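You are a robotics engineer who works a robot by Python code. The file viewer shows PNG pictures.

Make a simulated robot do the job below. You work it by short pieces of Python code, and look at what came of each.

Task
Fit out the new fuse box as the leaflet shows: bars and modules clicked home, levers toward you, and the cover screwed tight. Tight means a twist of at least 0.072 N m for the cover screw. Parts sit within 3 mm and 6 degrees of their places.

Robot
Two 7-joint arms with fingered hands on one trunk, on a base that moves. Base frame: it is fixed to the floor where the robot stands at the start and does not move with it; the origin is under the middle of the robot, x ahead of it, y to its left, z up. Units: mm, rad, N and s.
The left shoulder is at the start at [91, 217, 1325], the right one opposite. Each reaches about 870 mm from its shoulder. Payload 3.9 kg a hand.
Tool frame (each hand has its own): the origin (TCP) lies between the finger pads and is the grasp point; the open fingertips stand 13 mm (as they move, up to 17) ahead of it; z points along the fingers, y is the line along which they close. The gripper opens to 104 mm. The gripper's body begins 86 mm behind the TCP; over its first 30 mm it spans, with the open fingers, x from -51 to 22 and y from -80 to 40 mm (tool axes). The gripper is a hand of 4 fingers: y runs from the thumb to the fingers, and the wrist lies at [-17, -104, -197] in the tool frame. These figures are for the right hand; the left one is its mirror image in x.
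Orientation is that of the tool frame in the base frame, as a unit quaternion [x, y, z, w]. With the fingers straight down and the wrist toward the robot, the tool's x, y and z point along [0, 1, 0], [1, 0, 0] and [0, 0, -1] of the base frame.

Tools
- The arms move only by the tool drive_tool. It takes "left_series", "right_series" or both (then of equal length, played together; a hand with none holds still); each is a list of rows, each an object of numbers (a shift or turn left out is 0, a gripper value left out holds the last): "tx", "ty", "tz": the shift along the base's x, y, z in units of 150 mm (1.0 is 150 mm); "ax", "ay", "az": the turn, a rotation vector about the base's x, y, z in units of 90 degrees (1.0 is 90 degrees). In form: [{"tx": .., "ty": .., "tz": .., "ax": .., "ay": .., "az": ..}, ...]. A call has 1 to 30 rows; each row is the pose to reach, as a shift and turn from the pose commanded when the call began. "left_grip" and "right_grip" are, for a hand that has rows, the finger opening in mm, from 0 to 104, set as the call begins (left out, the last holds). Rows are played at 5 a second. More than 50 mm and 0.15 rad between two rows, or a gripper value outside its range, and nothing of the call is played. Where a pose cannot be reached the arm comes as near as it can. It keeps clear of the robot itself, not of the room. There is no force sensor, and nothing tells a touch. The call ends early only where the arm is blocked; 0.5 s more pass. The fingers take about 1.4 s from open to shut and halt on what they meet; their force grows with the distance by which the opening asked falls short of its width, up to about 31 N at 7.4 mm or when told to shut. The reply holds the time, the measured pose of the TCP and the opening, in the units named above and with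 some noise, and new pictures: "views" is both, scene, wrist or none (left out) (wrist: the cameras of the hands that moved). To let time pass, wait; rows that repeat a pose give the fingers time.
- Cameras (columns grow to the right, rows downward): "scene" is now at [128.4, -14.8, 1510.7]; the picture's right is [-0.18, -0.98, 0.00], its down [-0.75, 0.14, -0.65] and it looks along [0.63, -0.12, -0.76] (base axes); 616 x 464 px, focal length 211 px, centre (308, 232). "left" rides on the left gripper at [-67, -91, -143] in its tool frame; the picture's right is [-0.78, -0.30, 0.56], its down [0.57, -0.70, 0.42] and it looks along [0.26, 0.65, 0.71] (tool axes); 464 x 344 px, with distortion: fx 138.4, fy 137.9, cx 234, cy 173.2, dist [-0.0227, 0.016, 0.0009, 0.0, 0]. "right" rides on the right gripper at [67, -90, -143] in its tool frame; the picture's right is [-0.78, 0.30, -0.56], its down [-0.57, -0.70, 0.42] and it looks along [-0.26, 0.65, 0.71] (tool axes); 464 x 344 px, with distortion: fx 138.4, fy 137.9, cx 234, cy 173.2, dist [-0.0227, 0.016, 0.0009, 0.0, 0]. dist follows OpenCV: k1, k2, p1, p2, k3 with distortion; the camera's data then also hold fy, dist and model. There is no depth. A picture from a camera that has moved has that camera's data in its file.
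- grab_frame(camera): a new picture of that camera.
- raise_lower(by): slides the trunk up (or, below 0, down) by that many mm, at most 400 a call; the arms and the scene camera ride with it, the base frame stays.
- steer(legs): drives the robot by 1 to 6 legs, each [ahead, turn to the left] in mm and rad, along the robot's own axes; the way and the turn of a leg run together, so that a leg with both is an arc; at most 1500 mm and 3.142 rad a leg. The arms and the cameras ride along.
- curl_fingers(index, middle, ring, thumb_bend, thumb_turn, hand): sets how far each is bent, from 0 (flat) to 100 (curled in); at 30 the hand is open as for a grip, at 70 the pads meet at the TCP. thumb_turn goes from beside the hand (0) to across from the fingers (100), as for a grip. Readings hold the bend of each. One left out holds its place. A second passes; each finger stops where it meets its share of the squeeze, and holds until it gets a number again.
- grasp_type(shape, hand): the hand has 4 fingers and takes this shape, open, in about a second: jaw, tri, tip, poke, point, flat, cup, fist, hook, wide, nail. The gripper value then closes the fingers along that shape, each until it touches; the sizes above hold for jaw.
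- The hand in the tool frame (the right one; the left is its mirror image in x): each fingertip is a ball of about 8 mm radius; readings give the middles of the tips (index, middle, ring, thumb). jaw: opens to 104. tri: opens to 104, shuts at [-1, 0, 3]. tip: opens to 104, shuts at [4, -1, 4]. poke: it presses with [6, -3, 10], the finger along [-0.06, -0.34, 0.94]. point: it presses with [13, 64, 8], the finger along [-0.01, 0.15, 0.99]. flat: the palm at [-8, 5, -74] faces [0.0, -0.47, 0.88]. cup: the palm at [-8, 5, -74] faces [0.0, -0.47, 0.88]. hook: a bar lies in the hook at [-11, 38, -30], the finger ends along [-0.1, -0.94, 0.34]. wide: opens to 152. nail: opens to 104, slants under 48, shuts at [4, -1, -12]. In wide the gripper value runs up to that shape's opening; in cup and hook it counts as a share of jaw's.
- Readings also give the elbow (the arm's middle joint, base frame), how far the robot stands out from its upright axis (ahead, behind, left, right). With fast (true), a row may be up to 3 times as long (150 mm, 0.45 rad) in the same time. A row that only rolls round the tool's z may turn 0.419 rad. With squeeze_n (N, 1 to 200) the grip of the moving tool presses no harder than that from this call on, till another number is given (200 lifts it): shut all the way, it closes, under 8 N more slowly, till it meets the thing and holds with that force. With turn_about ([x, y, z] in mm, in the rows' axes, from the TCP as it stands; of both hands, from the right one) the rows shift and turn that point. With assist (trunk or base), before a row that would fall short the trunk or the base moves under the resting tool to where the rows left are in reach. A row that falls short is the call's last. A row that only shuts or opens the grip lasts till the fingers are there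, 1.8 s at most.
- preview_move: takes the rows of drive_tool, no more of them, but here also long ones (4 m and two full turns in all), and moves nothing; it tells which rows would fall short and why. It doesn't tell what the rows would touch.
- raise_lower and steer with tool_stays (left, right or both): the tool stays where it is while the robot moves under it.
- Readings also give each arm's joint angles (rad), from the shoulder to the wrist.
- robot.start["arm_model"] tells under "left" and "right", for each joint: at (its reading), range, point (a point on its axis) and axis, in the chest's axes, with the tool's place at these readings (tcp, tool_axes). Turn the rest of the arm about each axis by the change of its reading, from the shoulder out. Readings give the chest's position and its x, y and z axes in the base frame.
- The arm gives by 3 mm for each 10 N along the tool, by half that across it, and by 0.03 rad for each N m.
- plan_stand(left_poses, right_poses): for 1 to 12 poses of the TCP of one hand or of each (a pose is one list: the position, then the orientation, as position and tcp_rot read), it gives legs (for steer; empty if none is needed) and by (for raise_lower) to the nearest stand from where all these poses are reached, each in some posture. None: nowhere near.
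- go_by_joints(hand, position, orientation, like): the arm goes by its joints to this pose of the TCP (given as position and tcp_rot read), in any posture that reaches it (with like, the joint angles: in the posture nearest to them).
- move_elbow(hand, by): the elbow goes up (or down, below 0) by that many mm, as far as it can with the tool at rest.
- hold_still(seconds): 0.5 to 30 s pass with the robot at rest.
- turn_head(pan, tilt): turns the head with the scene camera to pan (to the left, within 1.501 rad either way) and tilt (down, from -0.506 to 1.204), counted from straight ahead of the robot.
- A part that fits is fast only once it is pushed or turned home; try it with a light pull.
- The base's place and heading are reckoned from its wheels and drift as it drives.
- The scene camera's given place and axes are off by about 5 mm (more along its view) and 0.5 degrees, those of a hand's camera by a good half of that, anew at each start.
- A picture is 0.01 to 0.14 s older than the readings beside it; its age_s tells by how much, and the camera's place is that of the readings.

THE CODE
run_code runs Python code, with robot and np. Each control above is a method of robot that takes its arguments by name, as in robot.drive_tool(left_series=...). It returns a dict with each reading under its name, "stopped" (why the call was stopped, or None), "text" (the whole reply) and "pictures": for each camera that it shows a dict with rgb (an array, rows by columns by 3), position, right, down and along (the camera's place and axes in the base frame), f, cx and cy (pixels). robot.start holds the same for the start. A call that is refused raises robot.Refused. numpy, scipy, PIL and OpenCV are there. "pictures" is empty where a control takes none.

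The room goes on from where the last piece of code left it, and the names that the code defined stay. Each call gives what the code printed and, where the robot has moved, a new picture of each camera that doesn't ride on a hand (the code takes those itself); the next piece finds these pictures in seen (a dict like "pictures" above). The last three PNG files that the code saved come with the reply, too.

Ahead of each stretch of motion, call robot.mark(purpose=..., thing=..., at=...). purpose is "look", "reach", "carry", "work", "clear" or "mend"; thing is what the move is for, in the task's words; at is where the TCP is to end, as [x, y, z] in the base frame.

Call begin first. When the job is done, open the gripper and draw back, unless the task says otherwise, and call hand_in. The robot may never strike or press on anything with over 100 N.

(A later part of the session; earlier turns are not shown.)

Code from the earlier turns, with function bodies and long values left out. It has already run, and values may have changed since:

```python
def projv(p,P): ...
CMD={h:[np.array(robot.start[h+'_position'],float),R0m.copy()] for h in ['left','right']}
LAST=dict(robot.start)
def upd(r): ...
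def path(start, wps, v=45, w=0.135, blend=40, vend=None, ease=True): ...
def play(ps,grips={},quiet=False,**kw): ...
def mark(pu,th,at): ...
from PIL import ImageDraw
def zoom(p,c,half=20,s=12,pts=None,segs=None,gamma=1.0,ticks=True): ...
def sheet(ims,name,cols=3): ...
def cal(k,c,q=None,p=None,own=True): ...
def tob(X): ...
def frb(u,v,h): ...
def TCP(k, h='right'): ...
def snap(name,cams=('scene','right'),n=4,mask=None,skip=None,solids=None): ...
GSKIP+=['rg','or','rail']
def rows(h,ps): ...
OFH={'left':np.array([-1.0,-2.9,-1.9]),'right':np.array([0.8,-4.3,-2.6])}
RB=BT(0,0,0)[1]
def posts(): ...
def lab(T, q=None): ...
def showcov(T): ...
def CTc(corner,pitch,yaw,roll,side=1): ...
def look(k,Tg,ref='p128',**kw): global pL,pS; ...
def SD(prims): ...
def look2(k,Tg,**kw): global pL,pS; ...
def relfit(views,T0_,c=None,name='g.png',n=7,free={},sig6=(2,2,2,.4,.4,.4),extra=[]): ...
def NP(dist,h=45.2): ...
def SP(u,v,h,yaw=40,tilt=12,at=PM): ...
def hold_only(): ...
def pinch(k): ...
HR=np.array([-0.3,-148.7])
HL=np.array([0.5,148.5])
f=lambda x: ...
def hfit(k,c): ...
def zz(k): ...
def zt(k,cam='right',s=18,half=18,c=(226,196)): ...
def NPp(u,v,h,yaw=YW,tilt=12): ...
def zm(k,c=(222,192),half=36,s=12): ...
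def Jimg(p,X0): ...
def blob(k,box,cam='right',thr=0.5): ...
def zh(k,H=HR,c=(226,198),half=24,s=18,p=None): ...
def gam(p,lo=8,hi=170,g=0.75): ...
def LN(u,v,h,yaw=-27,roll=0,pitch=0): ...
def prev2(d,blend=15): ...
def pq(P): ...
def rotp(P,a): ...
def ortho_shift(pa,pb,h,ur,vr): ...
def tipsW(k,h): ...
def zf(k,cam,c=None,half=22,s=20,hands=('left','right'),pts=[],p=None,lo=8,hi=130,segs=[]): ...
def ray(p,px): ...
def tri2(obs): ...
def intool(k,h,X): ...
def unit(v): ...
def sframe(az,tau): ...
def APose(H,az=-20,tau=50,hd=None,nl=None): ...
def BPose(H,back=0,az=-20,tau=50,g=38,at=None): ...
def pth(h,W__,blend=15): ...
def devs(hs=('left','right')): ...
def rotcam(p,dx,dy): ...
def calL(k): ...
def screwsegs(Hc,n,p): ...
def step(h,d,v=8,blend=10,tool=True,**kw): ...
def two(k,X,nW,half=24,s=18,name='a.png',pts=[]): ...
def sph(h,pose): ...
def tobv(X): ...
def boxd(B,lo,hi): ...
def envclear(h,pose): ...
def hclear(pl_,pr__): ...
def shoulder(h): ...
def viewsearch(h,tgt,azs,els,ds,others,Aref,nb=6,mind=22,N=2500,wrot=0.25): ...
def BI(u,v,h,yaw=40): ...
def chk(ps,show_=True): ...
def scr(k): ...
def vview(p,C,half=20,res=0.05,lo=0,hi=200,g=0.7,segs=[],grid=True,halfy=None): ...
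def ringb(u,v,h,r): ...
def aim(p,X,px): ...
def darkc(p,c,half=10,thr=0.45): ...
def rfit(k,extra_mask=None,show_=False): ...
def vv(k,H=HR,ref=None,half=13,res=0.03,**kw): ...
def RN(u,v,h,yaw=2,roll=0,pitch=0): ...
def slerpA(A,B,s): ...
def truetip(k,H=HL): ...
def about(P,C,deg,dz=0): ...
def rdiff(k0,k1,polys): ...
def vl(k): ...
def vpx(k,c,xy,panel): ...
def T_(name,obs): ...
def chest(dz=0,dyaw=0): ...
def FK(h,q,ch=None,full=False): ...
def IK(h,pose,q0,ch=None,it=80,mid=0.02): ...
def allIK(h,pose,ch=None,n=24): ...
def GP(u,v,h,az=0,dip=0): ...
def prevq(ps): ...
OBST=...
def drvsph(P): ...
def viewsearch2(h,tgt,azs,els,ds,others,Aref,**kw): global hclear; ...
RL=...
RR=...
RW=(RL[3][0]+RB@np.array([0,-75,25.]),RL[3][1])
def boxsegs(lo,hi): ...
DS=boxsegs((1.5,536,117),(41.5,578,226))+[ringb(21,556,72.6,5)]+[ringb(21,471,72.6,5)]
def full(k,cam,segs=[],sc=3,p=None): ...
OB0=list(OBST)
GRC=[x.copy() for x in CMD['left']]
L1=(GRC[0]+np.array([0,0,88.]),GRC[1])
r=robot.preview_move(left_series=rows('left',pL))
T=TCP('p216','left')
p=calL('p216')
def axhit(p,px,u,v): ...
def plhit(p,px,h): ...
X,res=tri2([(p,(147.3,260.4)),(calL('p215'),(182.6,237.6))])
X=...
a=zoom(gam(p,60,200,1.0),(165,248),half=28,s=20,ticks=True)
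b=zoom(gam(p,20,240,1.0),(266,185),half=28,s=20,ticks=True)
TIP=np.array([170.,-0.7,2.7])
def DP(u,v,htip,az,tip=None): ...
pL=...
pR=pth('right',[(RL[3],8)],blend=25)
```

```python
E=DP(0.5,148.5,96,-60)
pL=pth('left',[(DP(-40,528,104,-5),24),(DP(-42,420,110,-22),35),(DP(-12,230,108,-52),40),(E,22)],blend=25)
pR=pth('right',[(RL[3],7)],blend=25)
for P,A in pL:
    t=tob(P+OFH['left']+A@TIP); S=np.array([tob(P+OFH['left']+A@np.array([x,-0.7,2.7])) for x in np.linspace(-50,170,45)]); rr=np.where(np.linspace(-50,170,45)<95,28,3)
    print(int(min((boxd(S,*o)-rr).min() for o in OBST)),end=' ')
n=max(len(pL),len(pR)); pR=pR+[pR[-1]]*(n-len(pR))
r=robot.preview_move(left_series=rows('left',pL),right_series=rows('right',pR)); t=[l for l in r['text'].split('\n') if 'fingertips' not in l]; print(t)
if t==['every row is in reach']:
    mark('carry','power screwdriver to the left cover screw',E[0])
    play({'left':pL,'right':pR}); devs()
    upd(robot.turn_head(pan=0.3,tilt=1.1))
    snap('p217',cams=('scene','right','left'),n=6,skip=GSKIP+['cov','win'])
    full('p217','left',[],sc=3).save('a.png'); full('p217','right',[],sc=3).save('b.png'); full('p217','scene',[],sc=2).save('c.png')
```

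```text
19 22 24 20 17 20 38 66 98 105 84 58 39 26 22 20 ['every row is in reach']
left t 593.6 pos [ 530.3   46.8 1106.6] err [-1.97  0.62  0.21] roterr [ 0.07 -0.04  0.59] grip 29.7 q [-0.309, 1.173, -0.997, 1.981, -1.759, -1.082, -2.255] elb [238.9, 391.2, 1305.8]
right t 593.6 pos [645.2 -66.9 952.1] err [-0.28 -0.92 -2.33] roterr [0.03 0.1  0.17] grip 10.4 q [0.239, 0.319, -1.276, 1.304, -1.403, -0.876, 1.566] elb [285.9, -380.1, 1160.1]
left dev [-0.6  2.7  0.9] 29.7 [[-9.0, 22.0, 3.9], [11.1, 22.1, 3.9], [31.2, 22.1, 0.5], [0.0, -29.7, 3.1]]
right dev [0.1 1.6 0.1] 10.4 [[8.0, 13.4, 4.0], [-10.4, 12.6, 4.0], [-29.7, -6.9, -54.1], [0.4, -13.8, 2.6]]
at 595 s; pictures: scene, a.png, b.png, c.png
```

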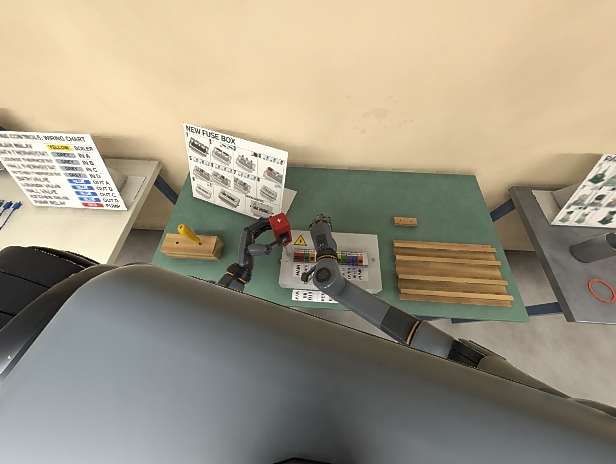

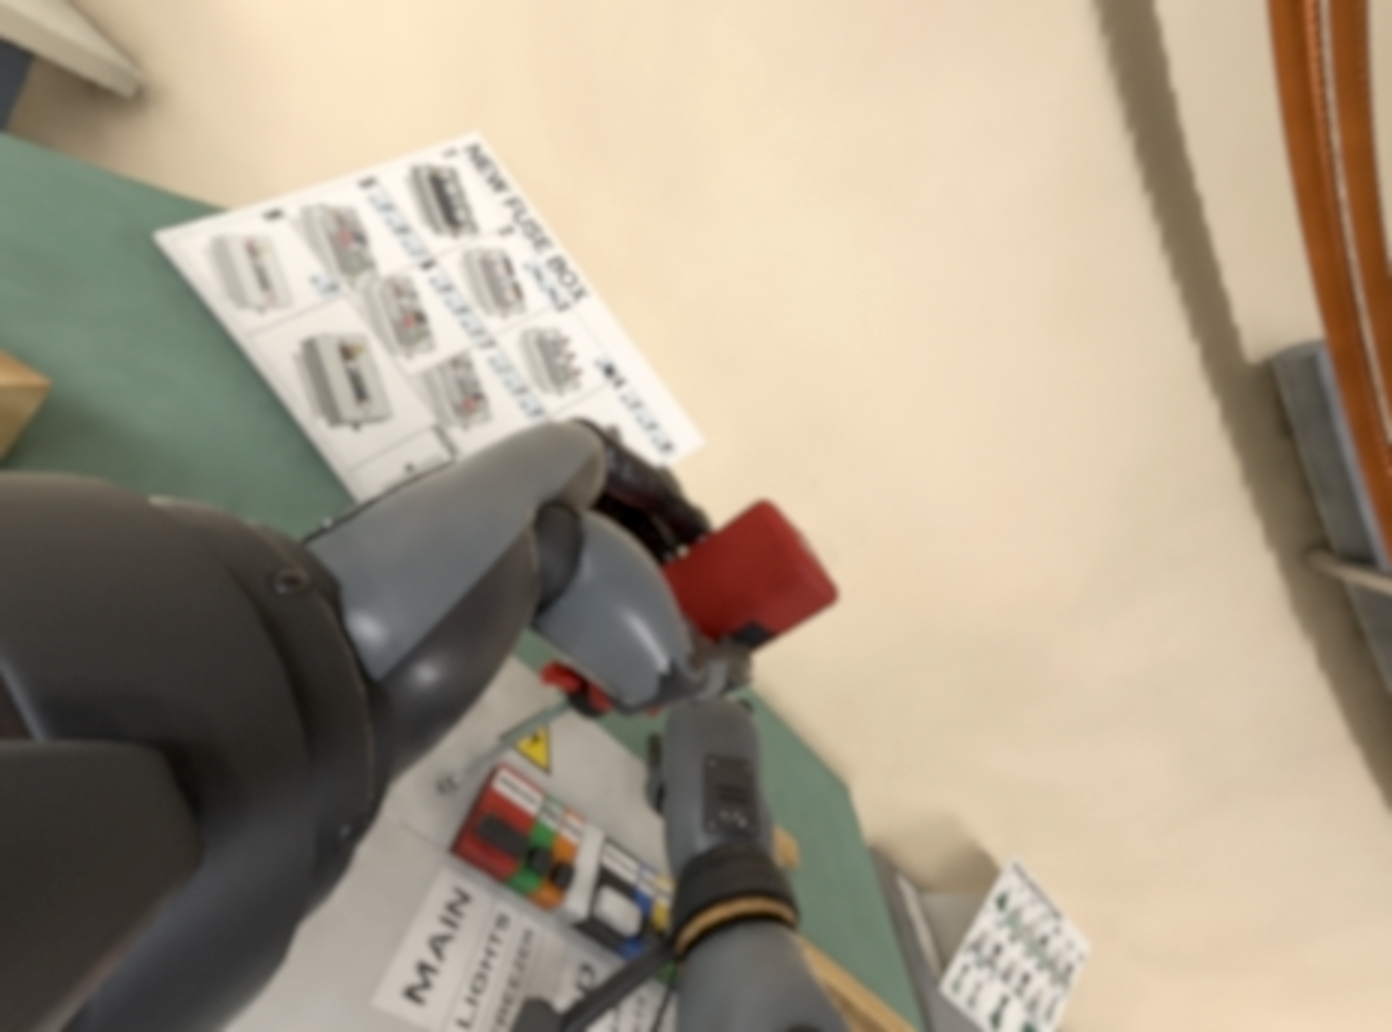

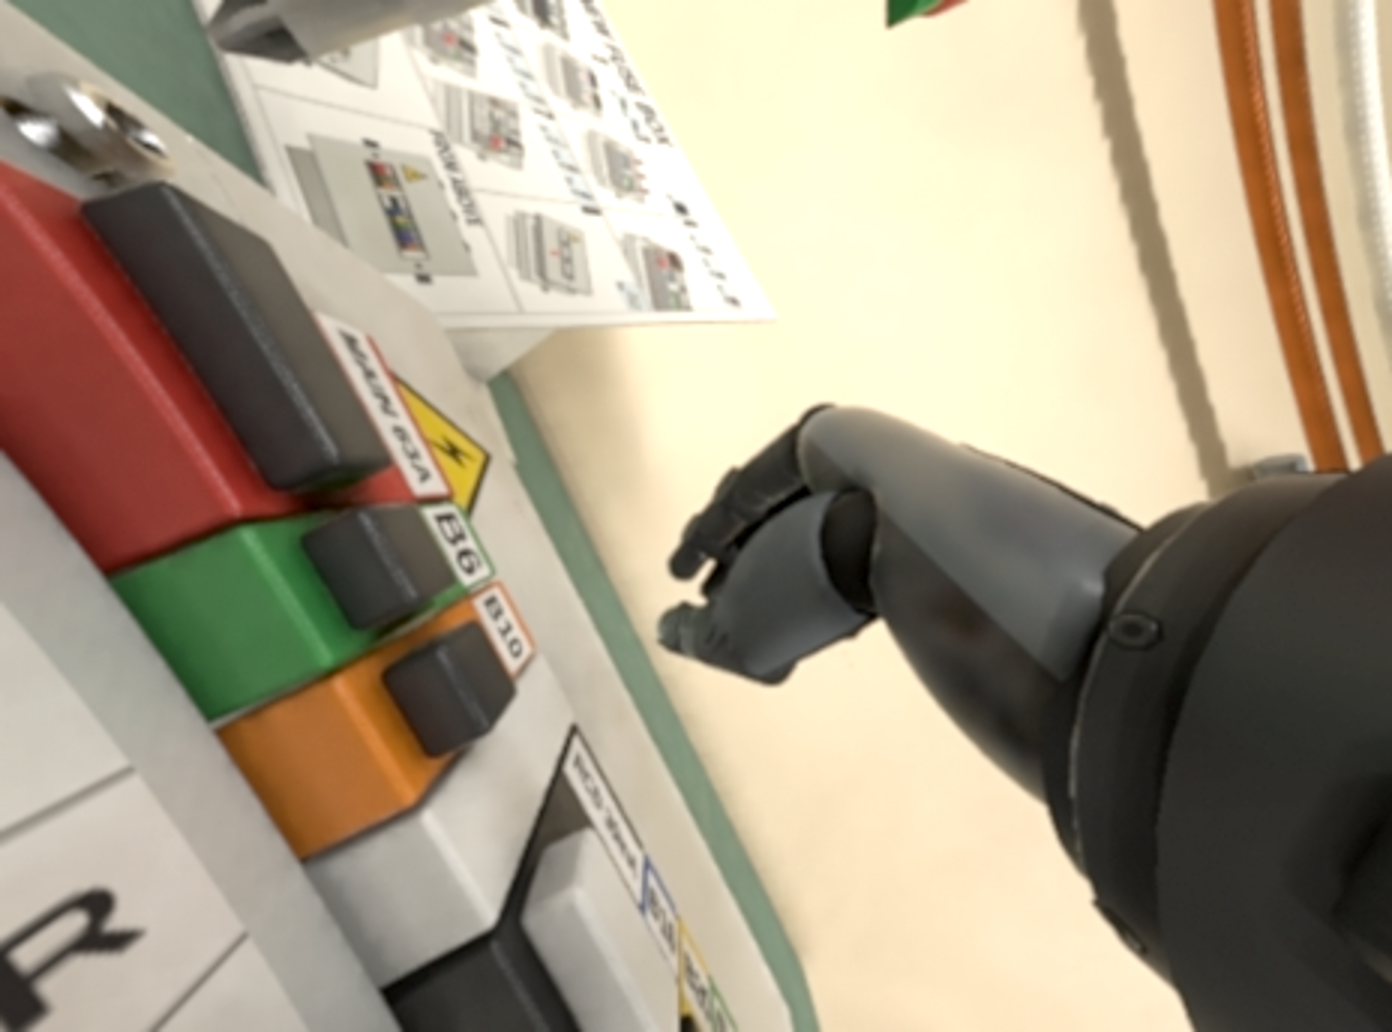

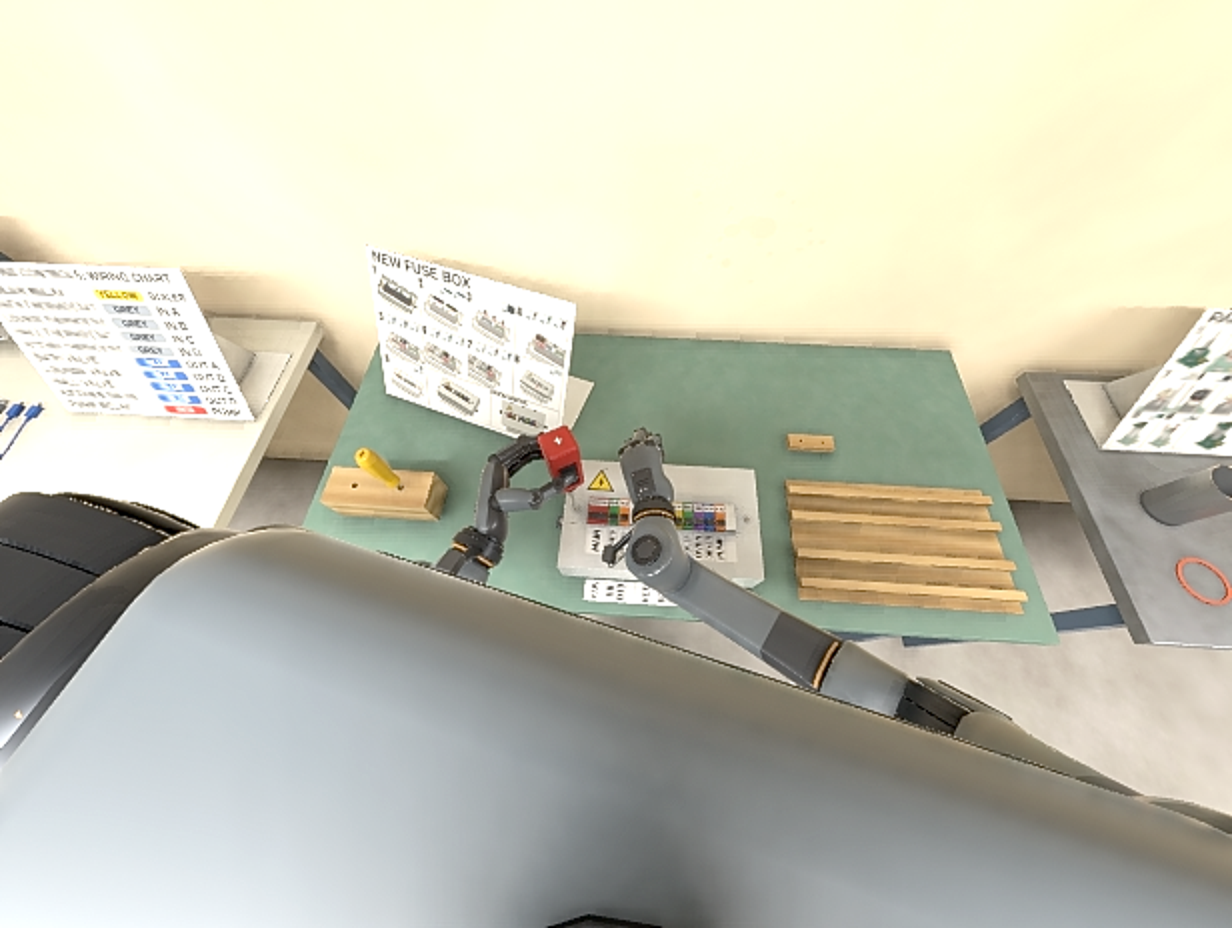

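```python
def dv(k,H,half=12,halfy=16,hc=86,name='a.png',resR=0.035,extra=[]):
    C=frb(H[0],H[1],hc); ims=[]
    for cam in('right','left'):
        p=cal(k,'right') if cam=='right' else calL(k)
        if cam=='right': im,ax=vview(p,C,half,resR,0,255,1.0,extra,halfy=halfy)
        else: im,ax=vview(p,C,half*1.6,resR*1.6,70,190,1.0,extra,halfy=halfy*1.6)
        ims.append(im); print(cam,'cam',tob(p['position']).round(1),'dist',np.linalg.norm(C-p['position']).round(1),[a.round(3).tolist() for a in ax])
    sheet(ims,name,2)
    T=TCP(k,'left'); print('model tip',tob(T[0]+T[1]@TIP).round(1),'axis',(RB.T@T[1][:,0]).round(3))
dv('p217',HL)
```

```text
right cam [-68.3  75.5 123.3] dist 107.0 [[0.728, -0.686, 0.0], [0.239, 0.253, 0.937], [0.643, 0.682, -0.348]]
left cam [-154.6  229.4  331.6] dist 301.5 [[-0.463, -0.887, 0.0], [0.722, -0.377, 0.58], [0.514, -0.268, -0.815]]
model tip [  0.1 150.6  97.2] axis [-0. -0. -1.]
at 595 s; pictures: a.png
```

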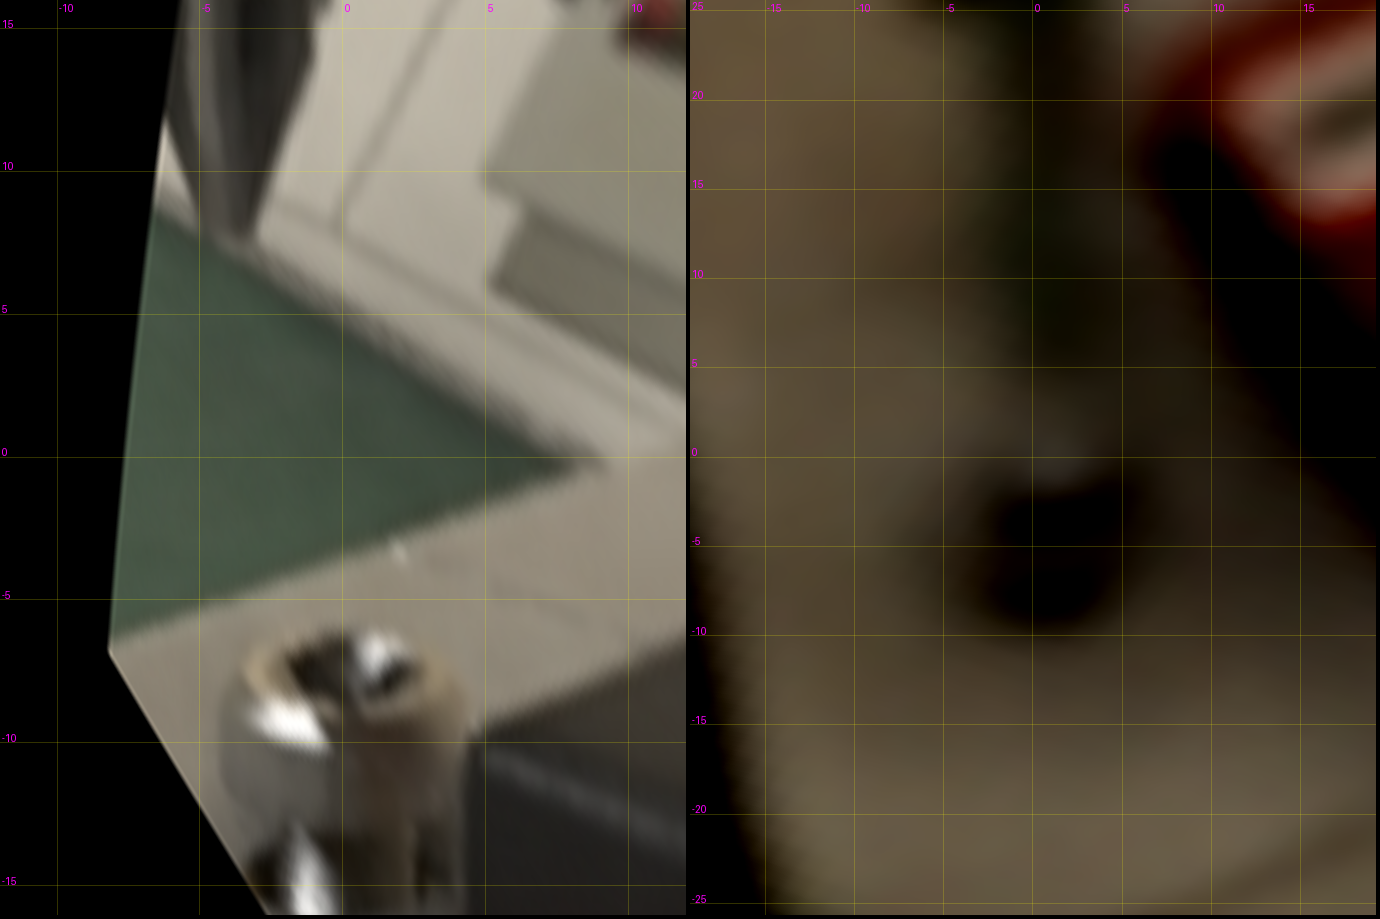

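```python
mark('work','left cover screw',CMD['left'][0]+RB@np.array([3.5,-1.6,-12.5]))
step('left',(3.5,-1.6,-12.5),v=6,tool=False)
snap('p218',cams=('scene','right','left'),n=10,skip=GSKIP+['cov','win'])
def dv(k,H,half=12,halfy=14,hc=80,name='a.png',resR=0.03,extra=[],loL=95,hiL=175):
    C=frb(H[0],H[1],hc); ims=[]
    for cam in('right','left'):
        p=cal(k,'right') if cam=='right' else calL(k)
        if cam=='right': im,ax=vview(p,C,half,resR,0,255,1.0,extra,halfy=halfy)
        else:
            c=np.round(projv(p,C)[0]).astype(int); w=p['rgb'][c[1]-5:c[1]+6,c[0]-5:c[0]+6].astype(float)
            im,ax=vview(p,C,half*2,resR*2,np.percentile(w,1)-10,np.percentile(w,99)+10,1.0,extra,halfy=halfy*2)
        ims.append(im); print(cam,'cam',tob(p['position']).round(1),'dist',np.linalg.norm(C-p['position']).round(1),[a.round(3).tolist() for a in ax])
    sheet(ims,name,2)
    T=TCP(k,'left'); print('model tip',tob(T[0]+T[1]@TIP).round(1),'axis',(RB.T@T[1][:,0]).round(3))
dv('p218',HL)
```

```text
left dev [0.8 1.6 0.8] 29.7 [[-9.0, 22.0, 3.9], [11.1, 22.1, 3.9], [31.2, 22.1, 0.5], [0.0, -29.7, 3.1]]
right cam [-68.4  75.5 123.3] dist 109.3 [[0.727, -0.686, 0.0], [0.272, 0.288, 0.918], [0.63, 0.668, -0.396]]
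left cam [-150.2  227.1  318.8] dist 293.1 [[-0.462, -0.887, 0.0], [0.722, -0.377, 0.58], [0.514, -0.268, -0.815]]
model tip [  4.3 148.4  84.2] axis [-0. -0. -1.]
at 596 s; pictures: scene, a.png
```

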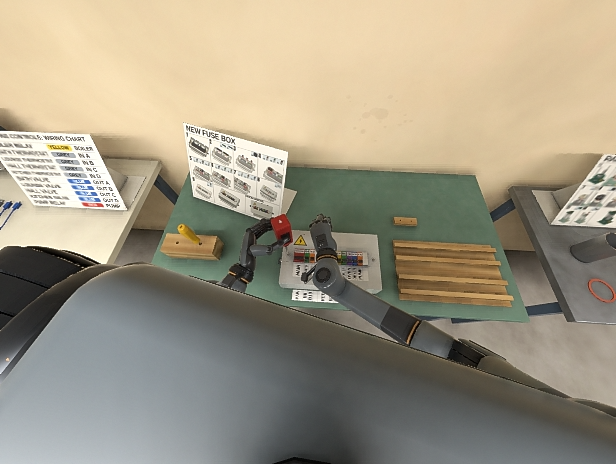

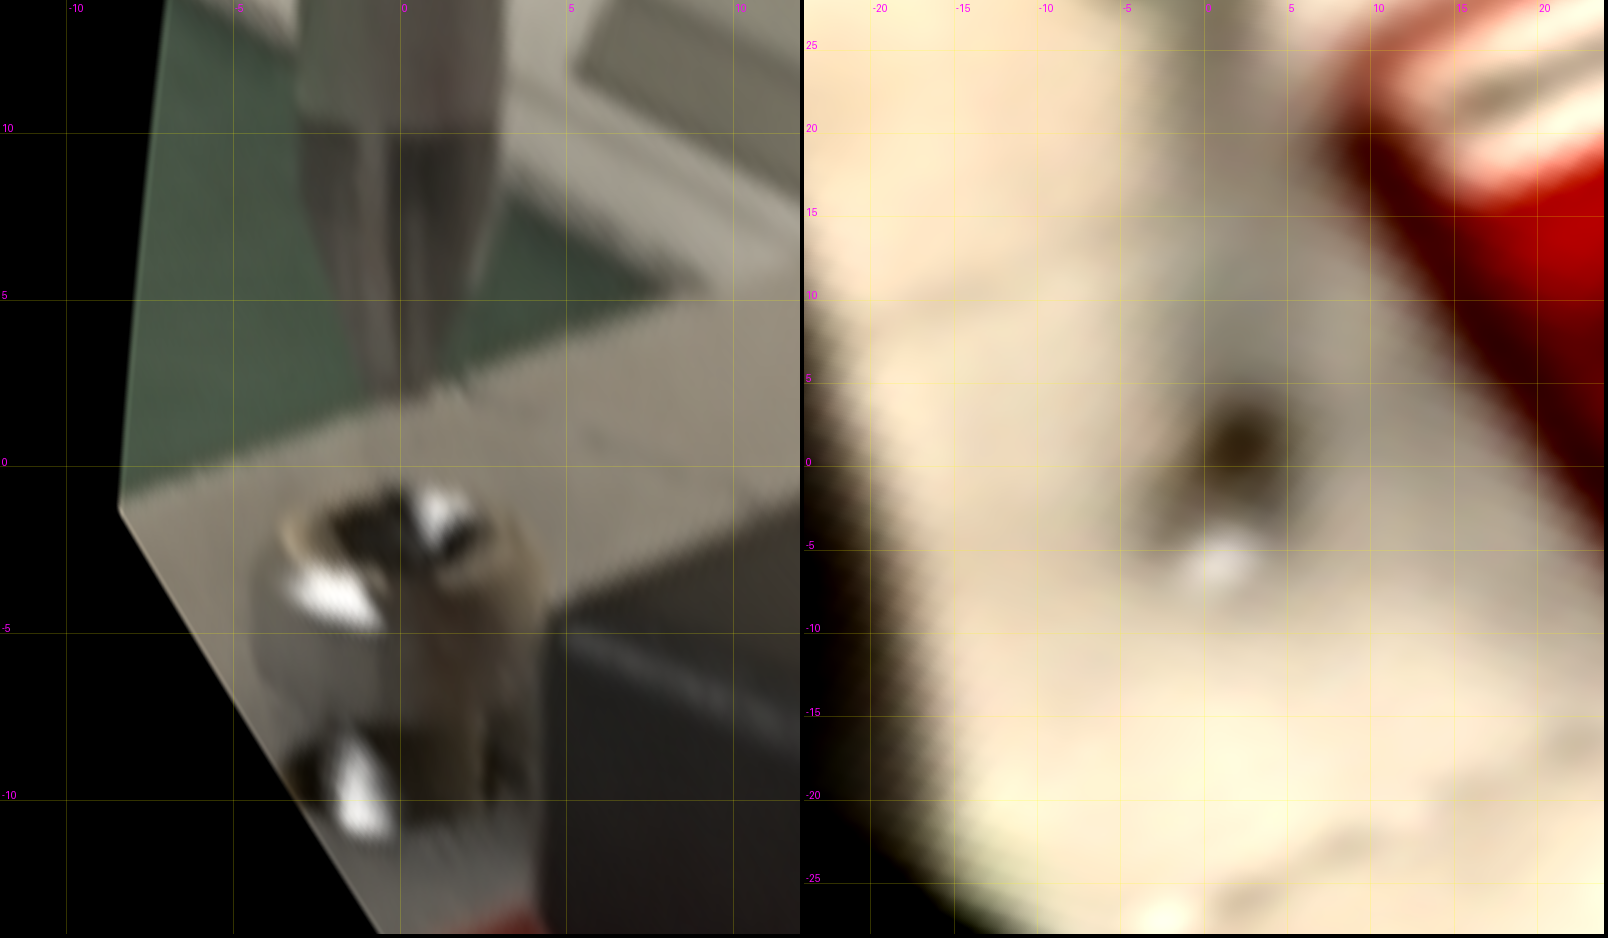

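```python
step('left',(0,0,-6),v=3,tool=False,hold=1)
snap('p219',cams=('scene','right','left'),n=6,skip=GSKIP+['cov','win'])
dv('p219',HL)
```

```text
left dev [ 0.6  2.7 -0.3] 29.1 [[-9.0, 22.0, 3.9], [11.1, 22.1, 3.9], [31.7, 22.1, 0.7], [0.0, -29.7, 3.1]]
right cam [-68.4  75.5 123.3] dist 109.3 [[0.727, -0.686, 0.0], [0.272, 0.288, 0.918], [0.63, 0.668, -0.396]]
left cam [-151.1  228.2  311.8] dist 288.2 [[-0.465, -0.885, 0.0], [0.712, -0.374, 0.594], [0.526, -0.277, -0.804]]
model tip [  3.7 149.6  77.4] axis [-0.  0. -1.]
at 598 s; pictures: scene, a.png
```

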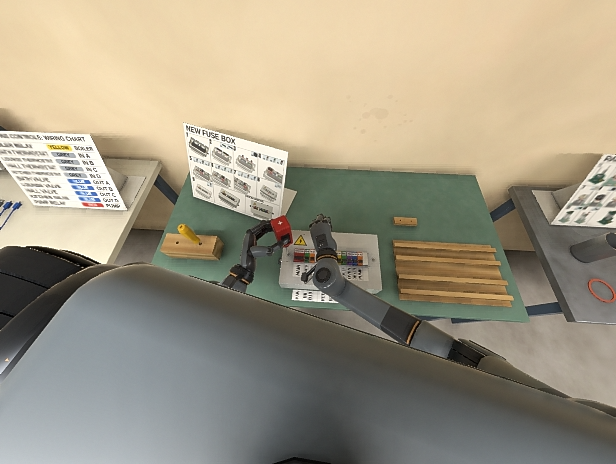

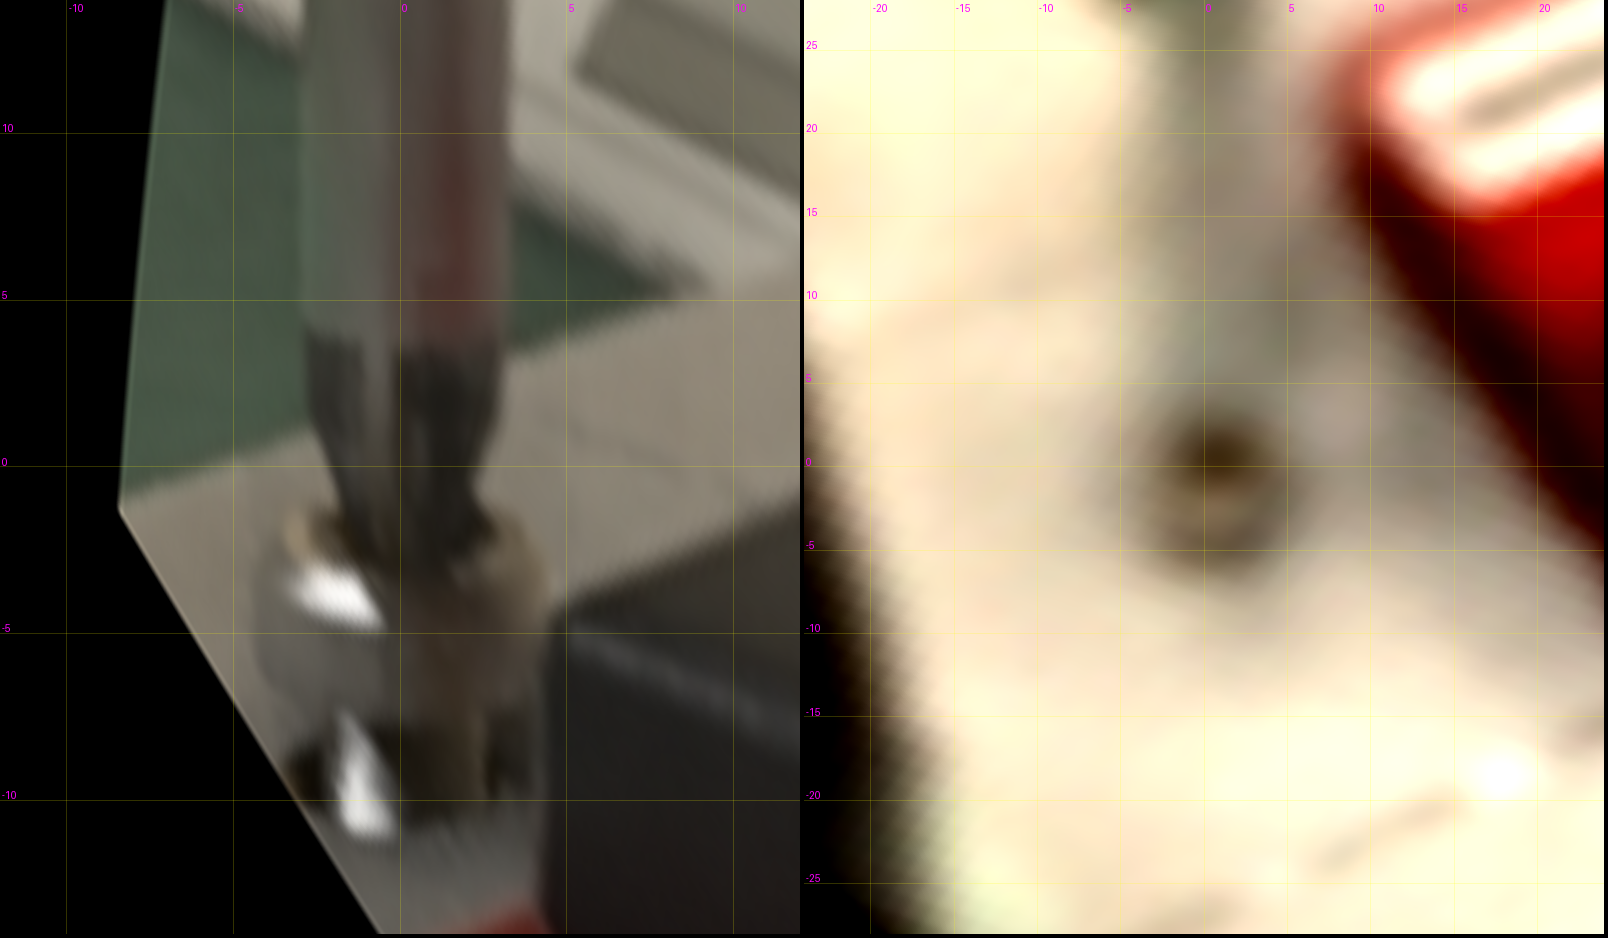

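```python
step('left',(0,0,-3),v=1.5,tool=False,hold=2)
print(LAST['text'][:1500])
snap('p220',cams=('scene','right','left'),n=1,skip=GSKIP+['cov','win'])
snap('p220b',cams=('scene','right','left'),n=1,skip=GSKIP+['cov','win'])
def rv_(ks,H,name='a.png',half=9,halfy=13,hc=78,res=0.04,cols=4):
    C=frb(H[0],H[1],hc); ims=[]
    for k in ks:
        im,ax=vview(cal(k,'right'),C,half,res,0,220,0.85,[],halfy=halfy); ImageDraw.Draw(im).text((30,20),k,fill=(255,255,0)); ims.append(im)
    sheet(ims,name,cols)
rv_(['p219','p220','p220b'],HL)
```

```text
left dev [2.1 2.9 3.5] 29.3 [[-9.0, 22.0, 3.9], [11.1, 22.1, 3.9], [31.7, 22.1, 0.7], [-0.8, -29.7, 2.8]]
time_s: 0.0
left_position: [627.2, 2.6, 1195.9]
left_tcp_rot: [0.707, 0.707, 0.0, 0.0]
left_grip_width: 103.8
left_shape: jaw
left_bend: [30.0, 30.0, 30.0, 30.0, 98.0]
left_fingertips: [[-11.6, 58.8, 3.5], [11.0, 60.2, 4.1], [34.5, 59.7, -0.5], [0.0, -59.2, 1.3]]
left_joint angles: [1.578, 0.794, -1.176, 1.457, -1.984, 1.365, -2.121]
left_elbow: [359.5, 321.6, 1371.5]
right_position: [360.6, -433.4, 1107.0]
right_tcp_rot: [0.707, 0.707, -0.001, 0.001]
right_grip_width: 103.5
right_shape: jaw
right_bend: [30.0, 30.0, 30.0, 30.0, 98.0]
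right_fingertips: [[11.9, 59.9, 3.3], [-10.8, 59.8, 4.3], [-35.7, 58.5, -0.1], [0.6, -60.6, 1.3]]
right_joint angles: [-0.002, 0.232, 0.7, 2.51, 0.625, -2.011, -0.204]
right_elbow: [90.3, -308.4, 1026.1]
trunk travel left (down, up): [-758.0, 182.0]
robot x, y, heading: [3.1, -1.4, 0.0]
stands out: [704.0, 235.0, 389.0, 491.0]
chest position: [0.3, 0.3, 1306.6]
chest axes: [[1.0, 0.0, -0.0002], [0.0, 1.0, 0.0001], [0.0002, -0.0001, 1.0]]
head pan, tilt: [-0.185, 0.869]
at 599 s; pictures: scene, a.png
```

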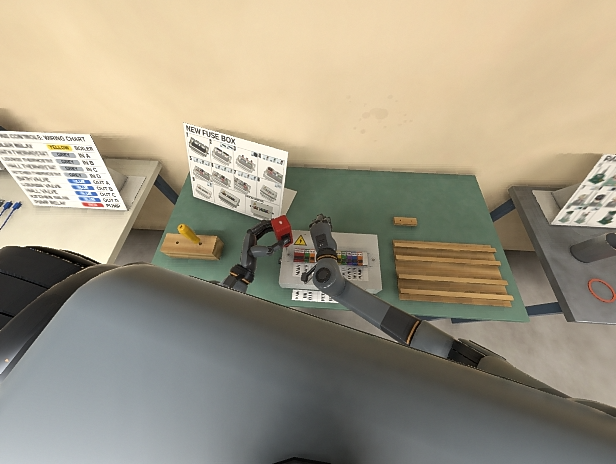

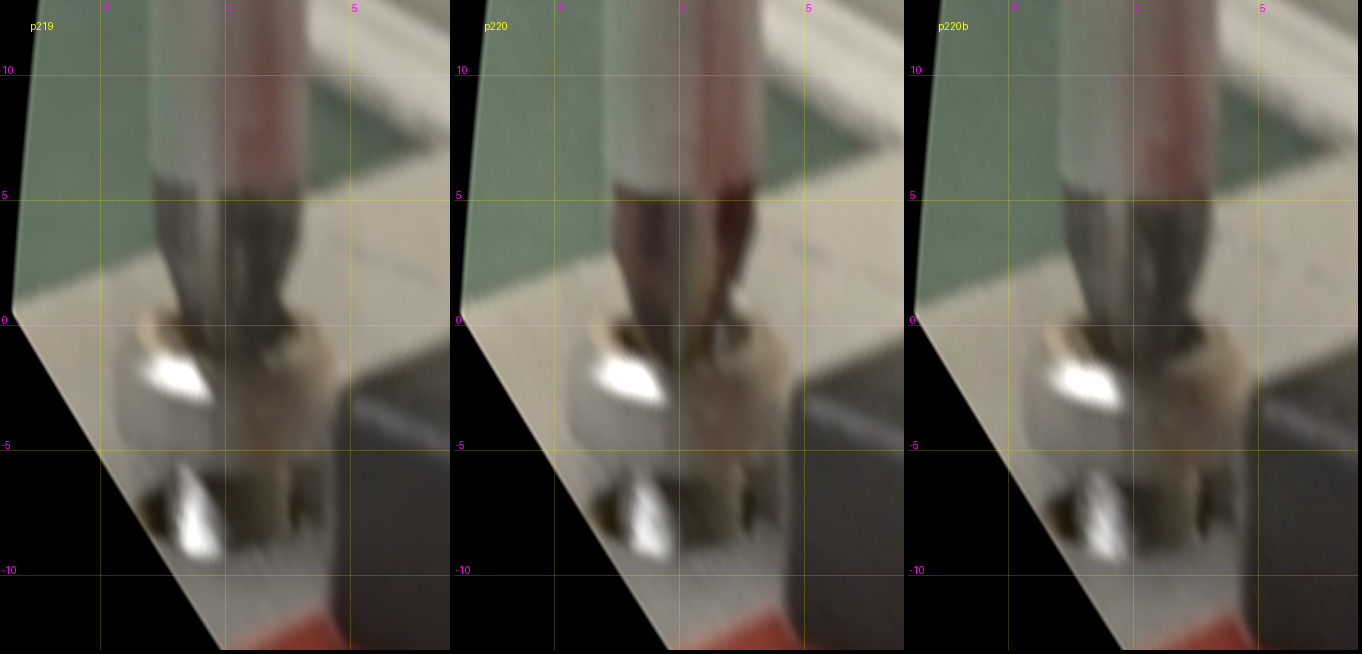

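```python
pR0=cal('p219','right')
def series(n,H,p0,dt=0,name='a.png',half=7,halfy=11,hc=76,res=0.04,cols=5):
    C=frb(H[0],H[1],hc); ims=[]; fr=[]
    for i in range(n):
        r=robot.grab_frame(camera='right'); q=dict(p0); q['rgb']=r['pictures']['right']['rgb']; fr.append((r.get('time_s'),q['rgb']))
        im,ax=vview(q,C,half,res,0,220,0.85,[],halfy=halfy); ImageDraw.Draw(im).text((30,20),str(r.get('time_s')),fill=(255,255,0)); ims.append(im)
    sheet(ims,name,cols); return fr
FR1=series(10,HL,pR0)
r=robot.grab_frame(camera='right'); print(r['text'][:1500])
```

```text
taken
at 605 s; pictures: a.png
```

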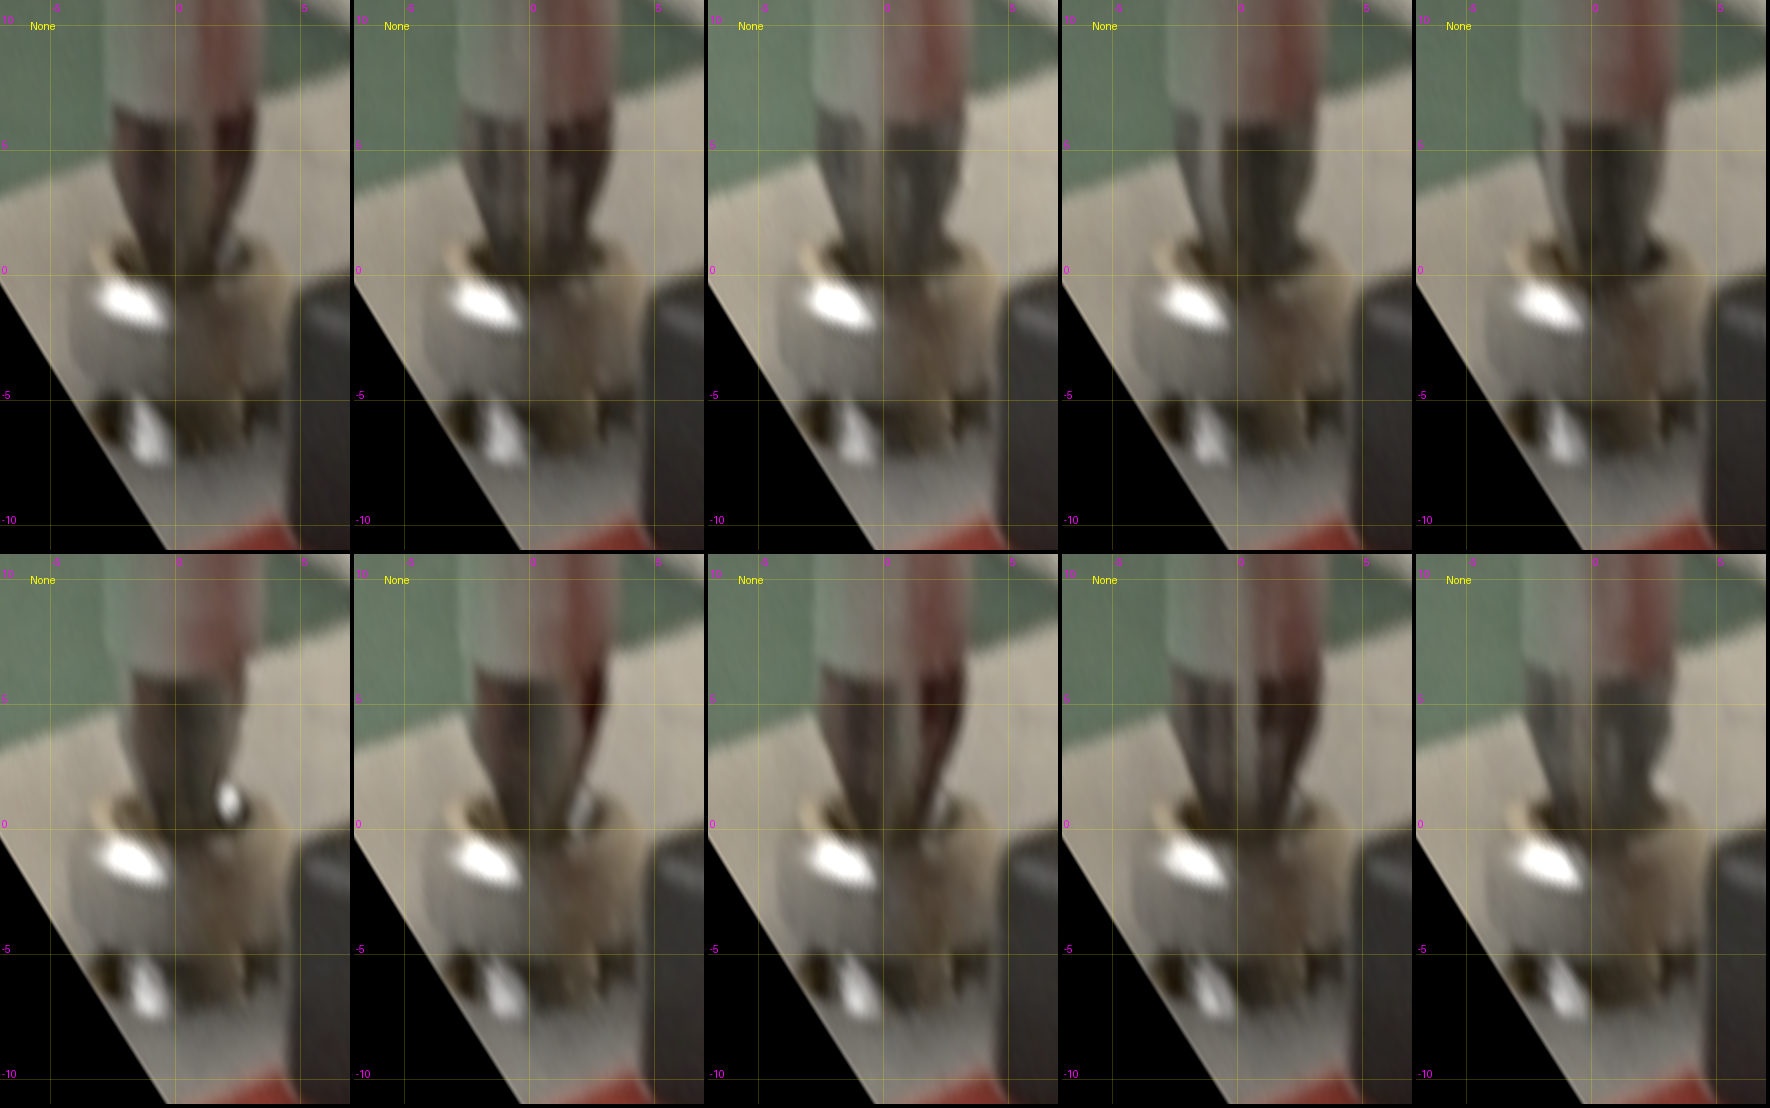

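```python
step('left',(0,0,-2.2),v=0.11,blend=0,tool=False)
FR2=series(10,HL,pR0)
```

```text
left dev [0.2 1.6 2. ] 29.3 [[-9.0, 22.0, 3.9], [11.1, 22.1, 3.9], [31.3, 23.4, -0.3], [-0.5, -29.8, 2.7]]
at 613 s; pictures: scene, a.png
```

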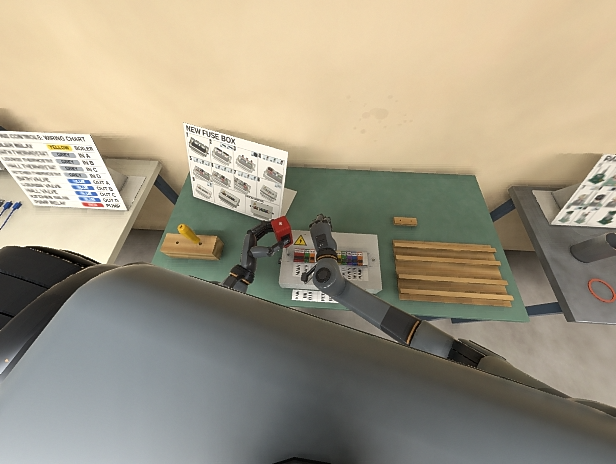

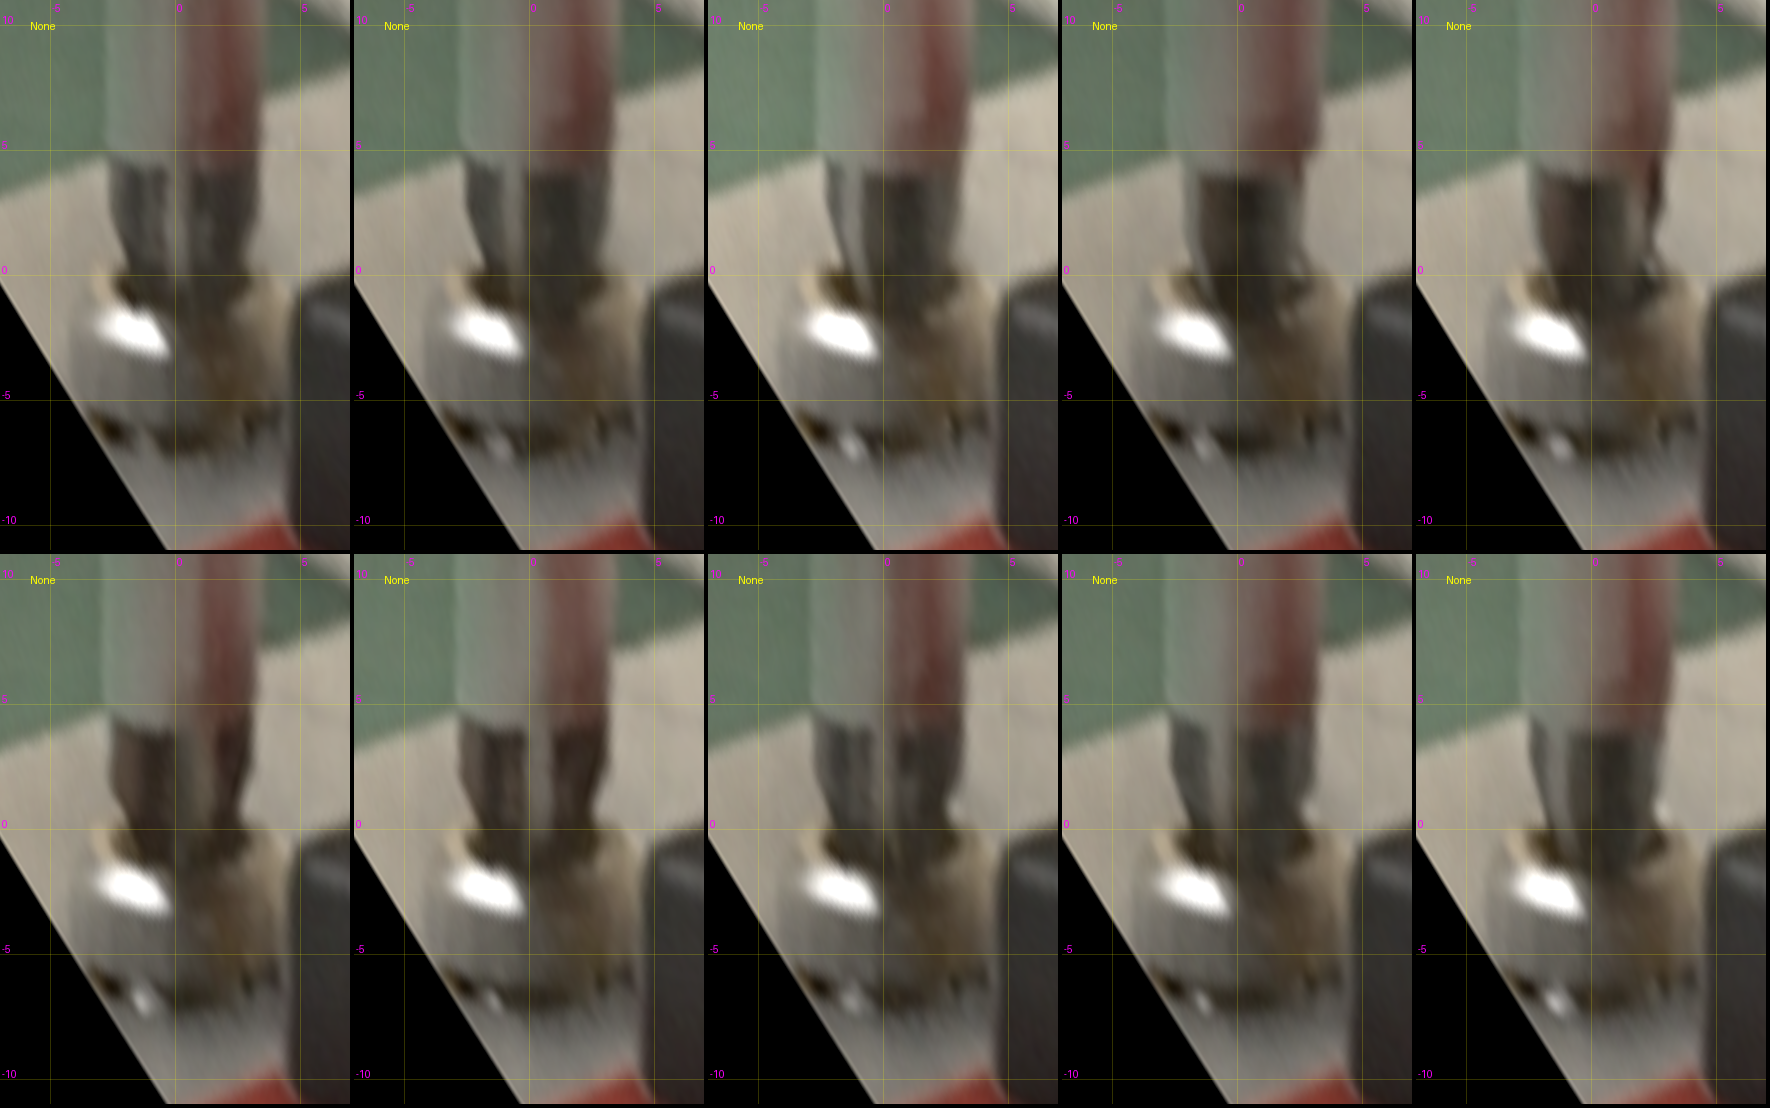

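```python
step('left',(0,0,-2.2),v=0.11,blend=0,tool=False)
FR3=series(10,HL,pR0)
```

```text
left dev [0.3 1.6 1.9] 29.0 [[-9.0, 22.0, 3.9], [11.1, 22.1, 3.9], [30.8, 22.5, 0.3], [-0.5, -29.8, 2.7]]
at 622 s; pictures: scene, a.png
```

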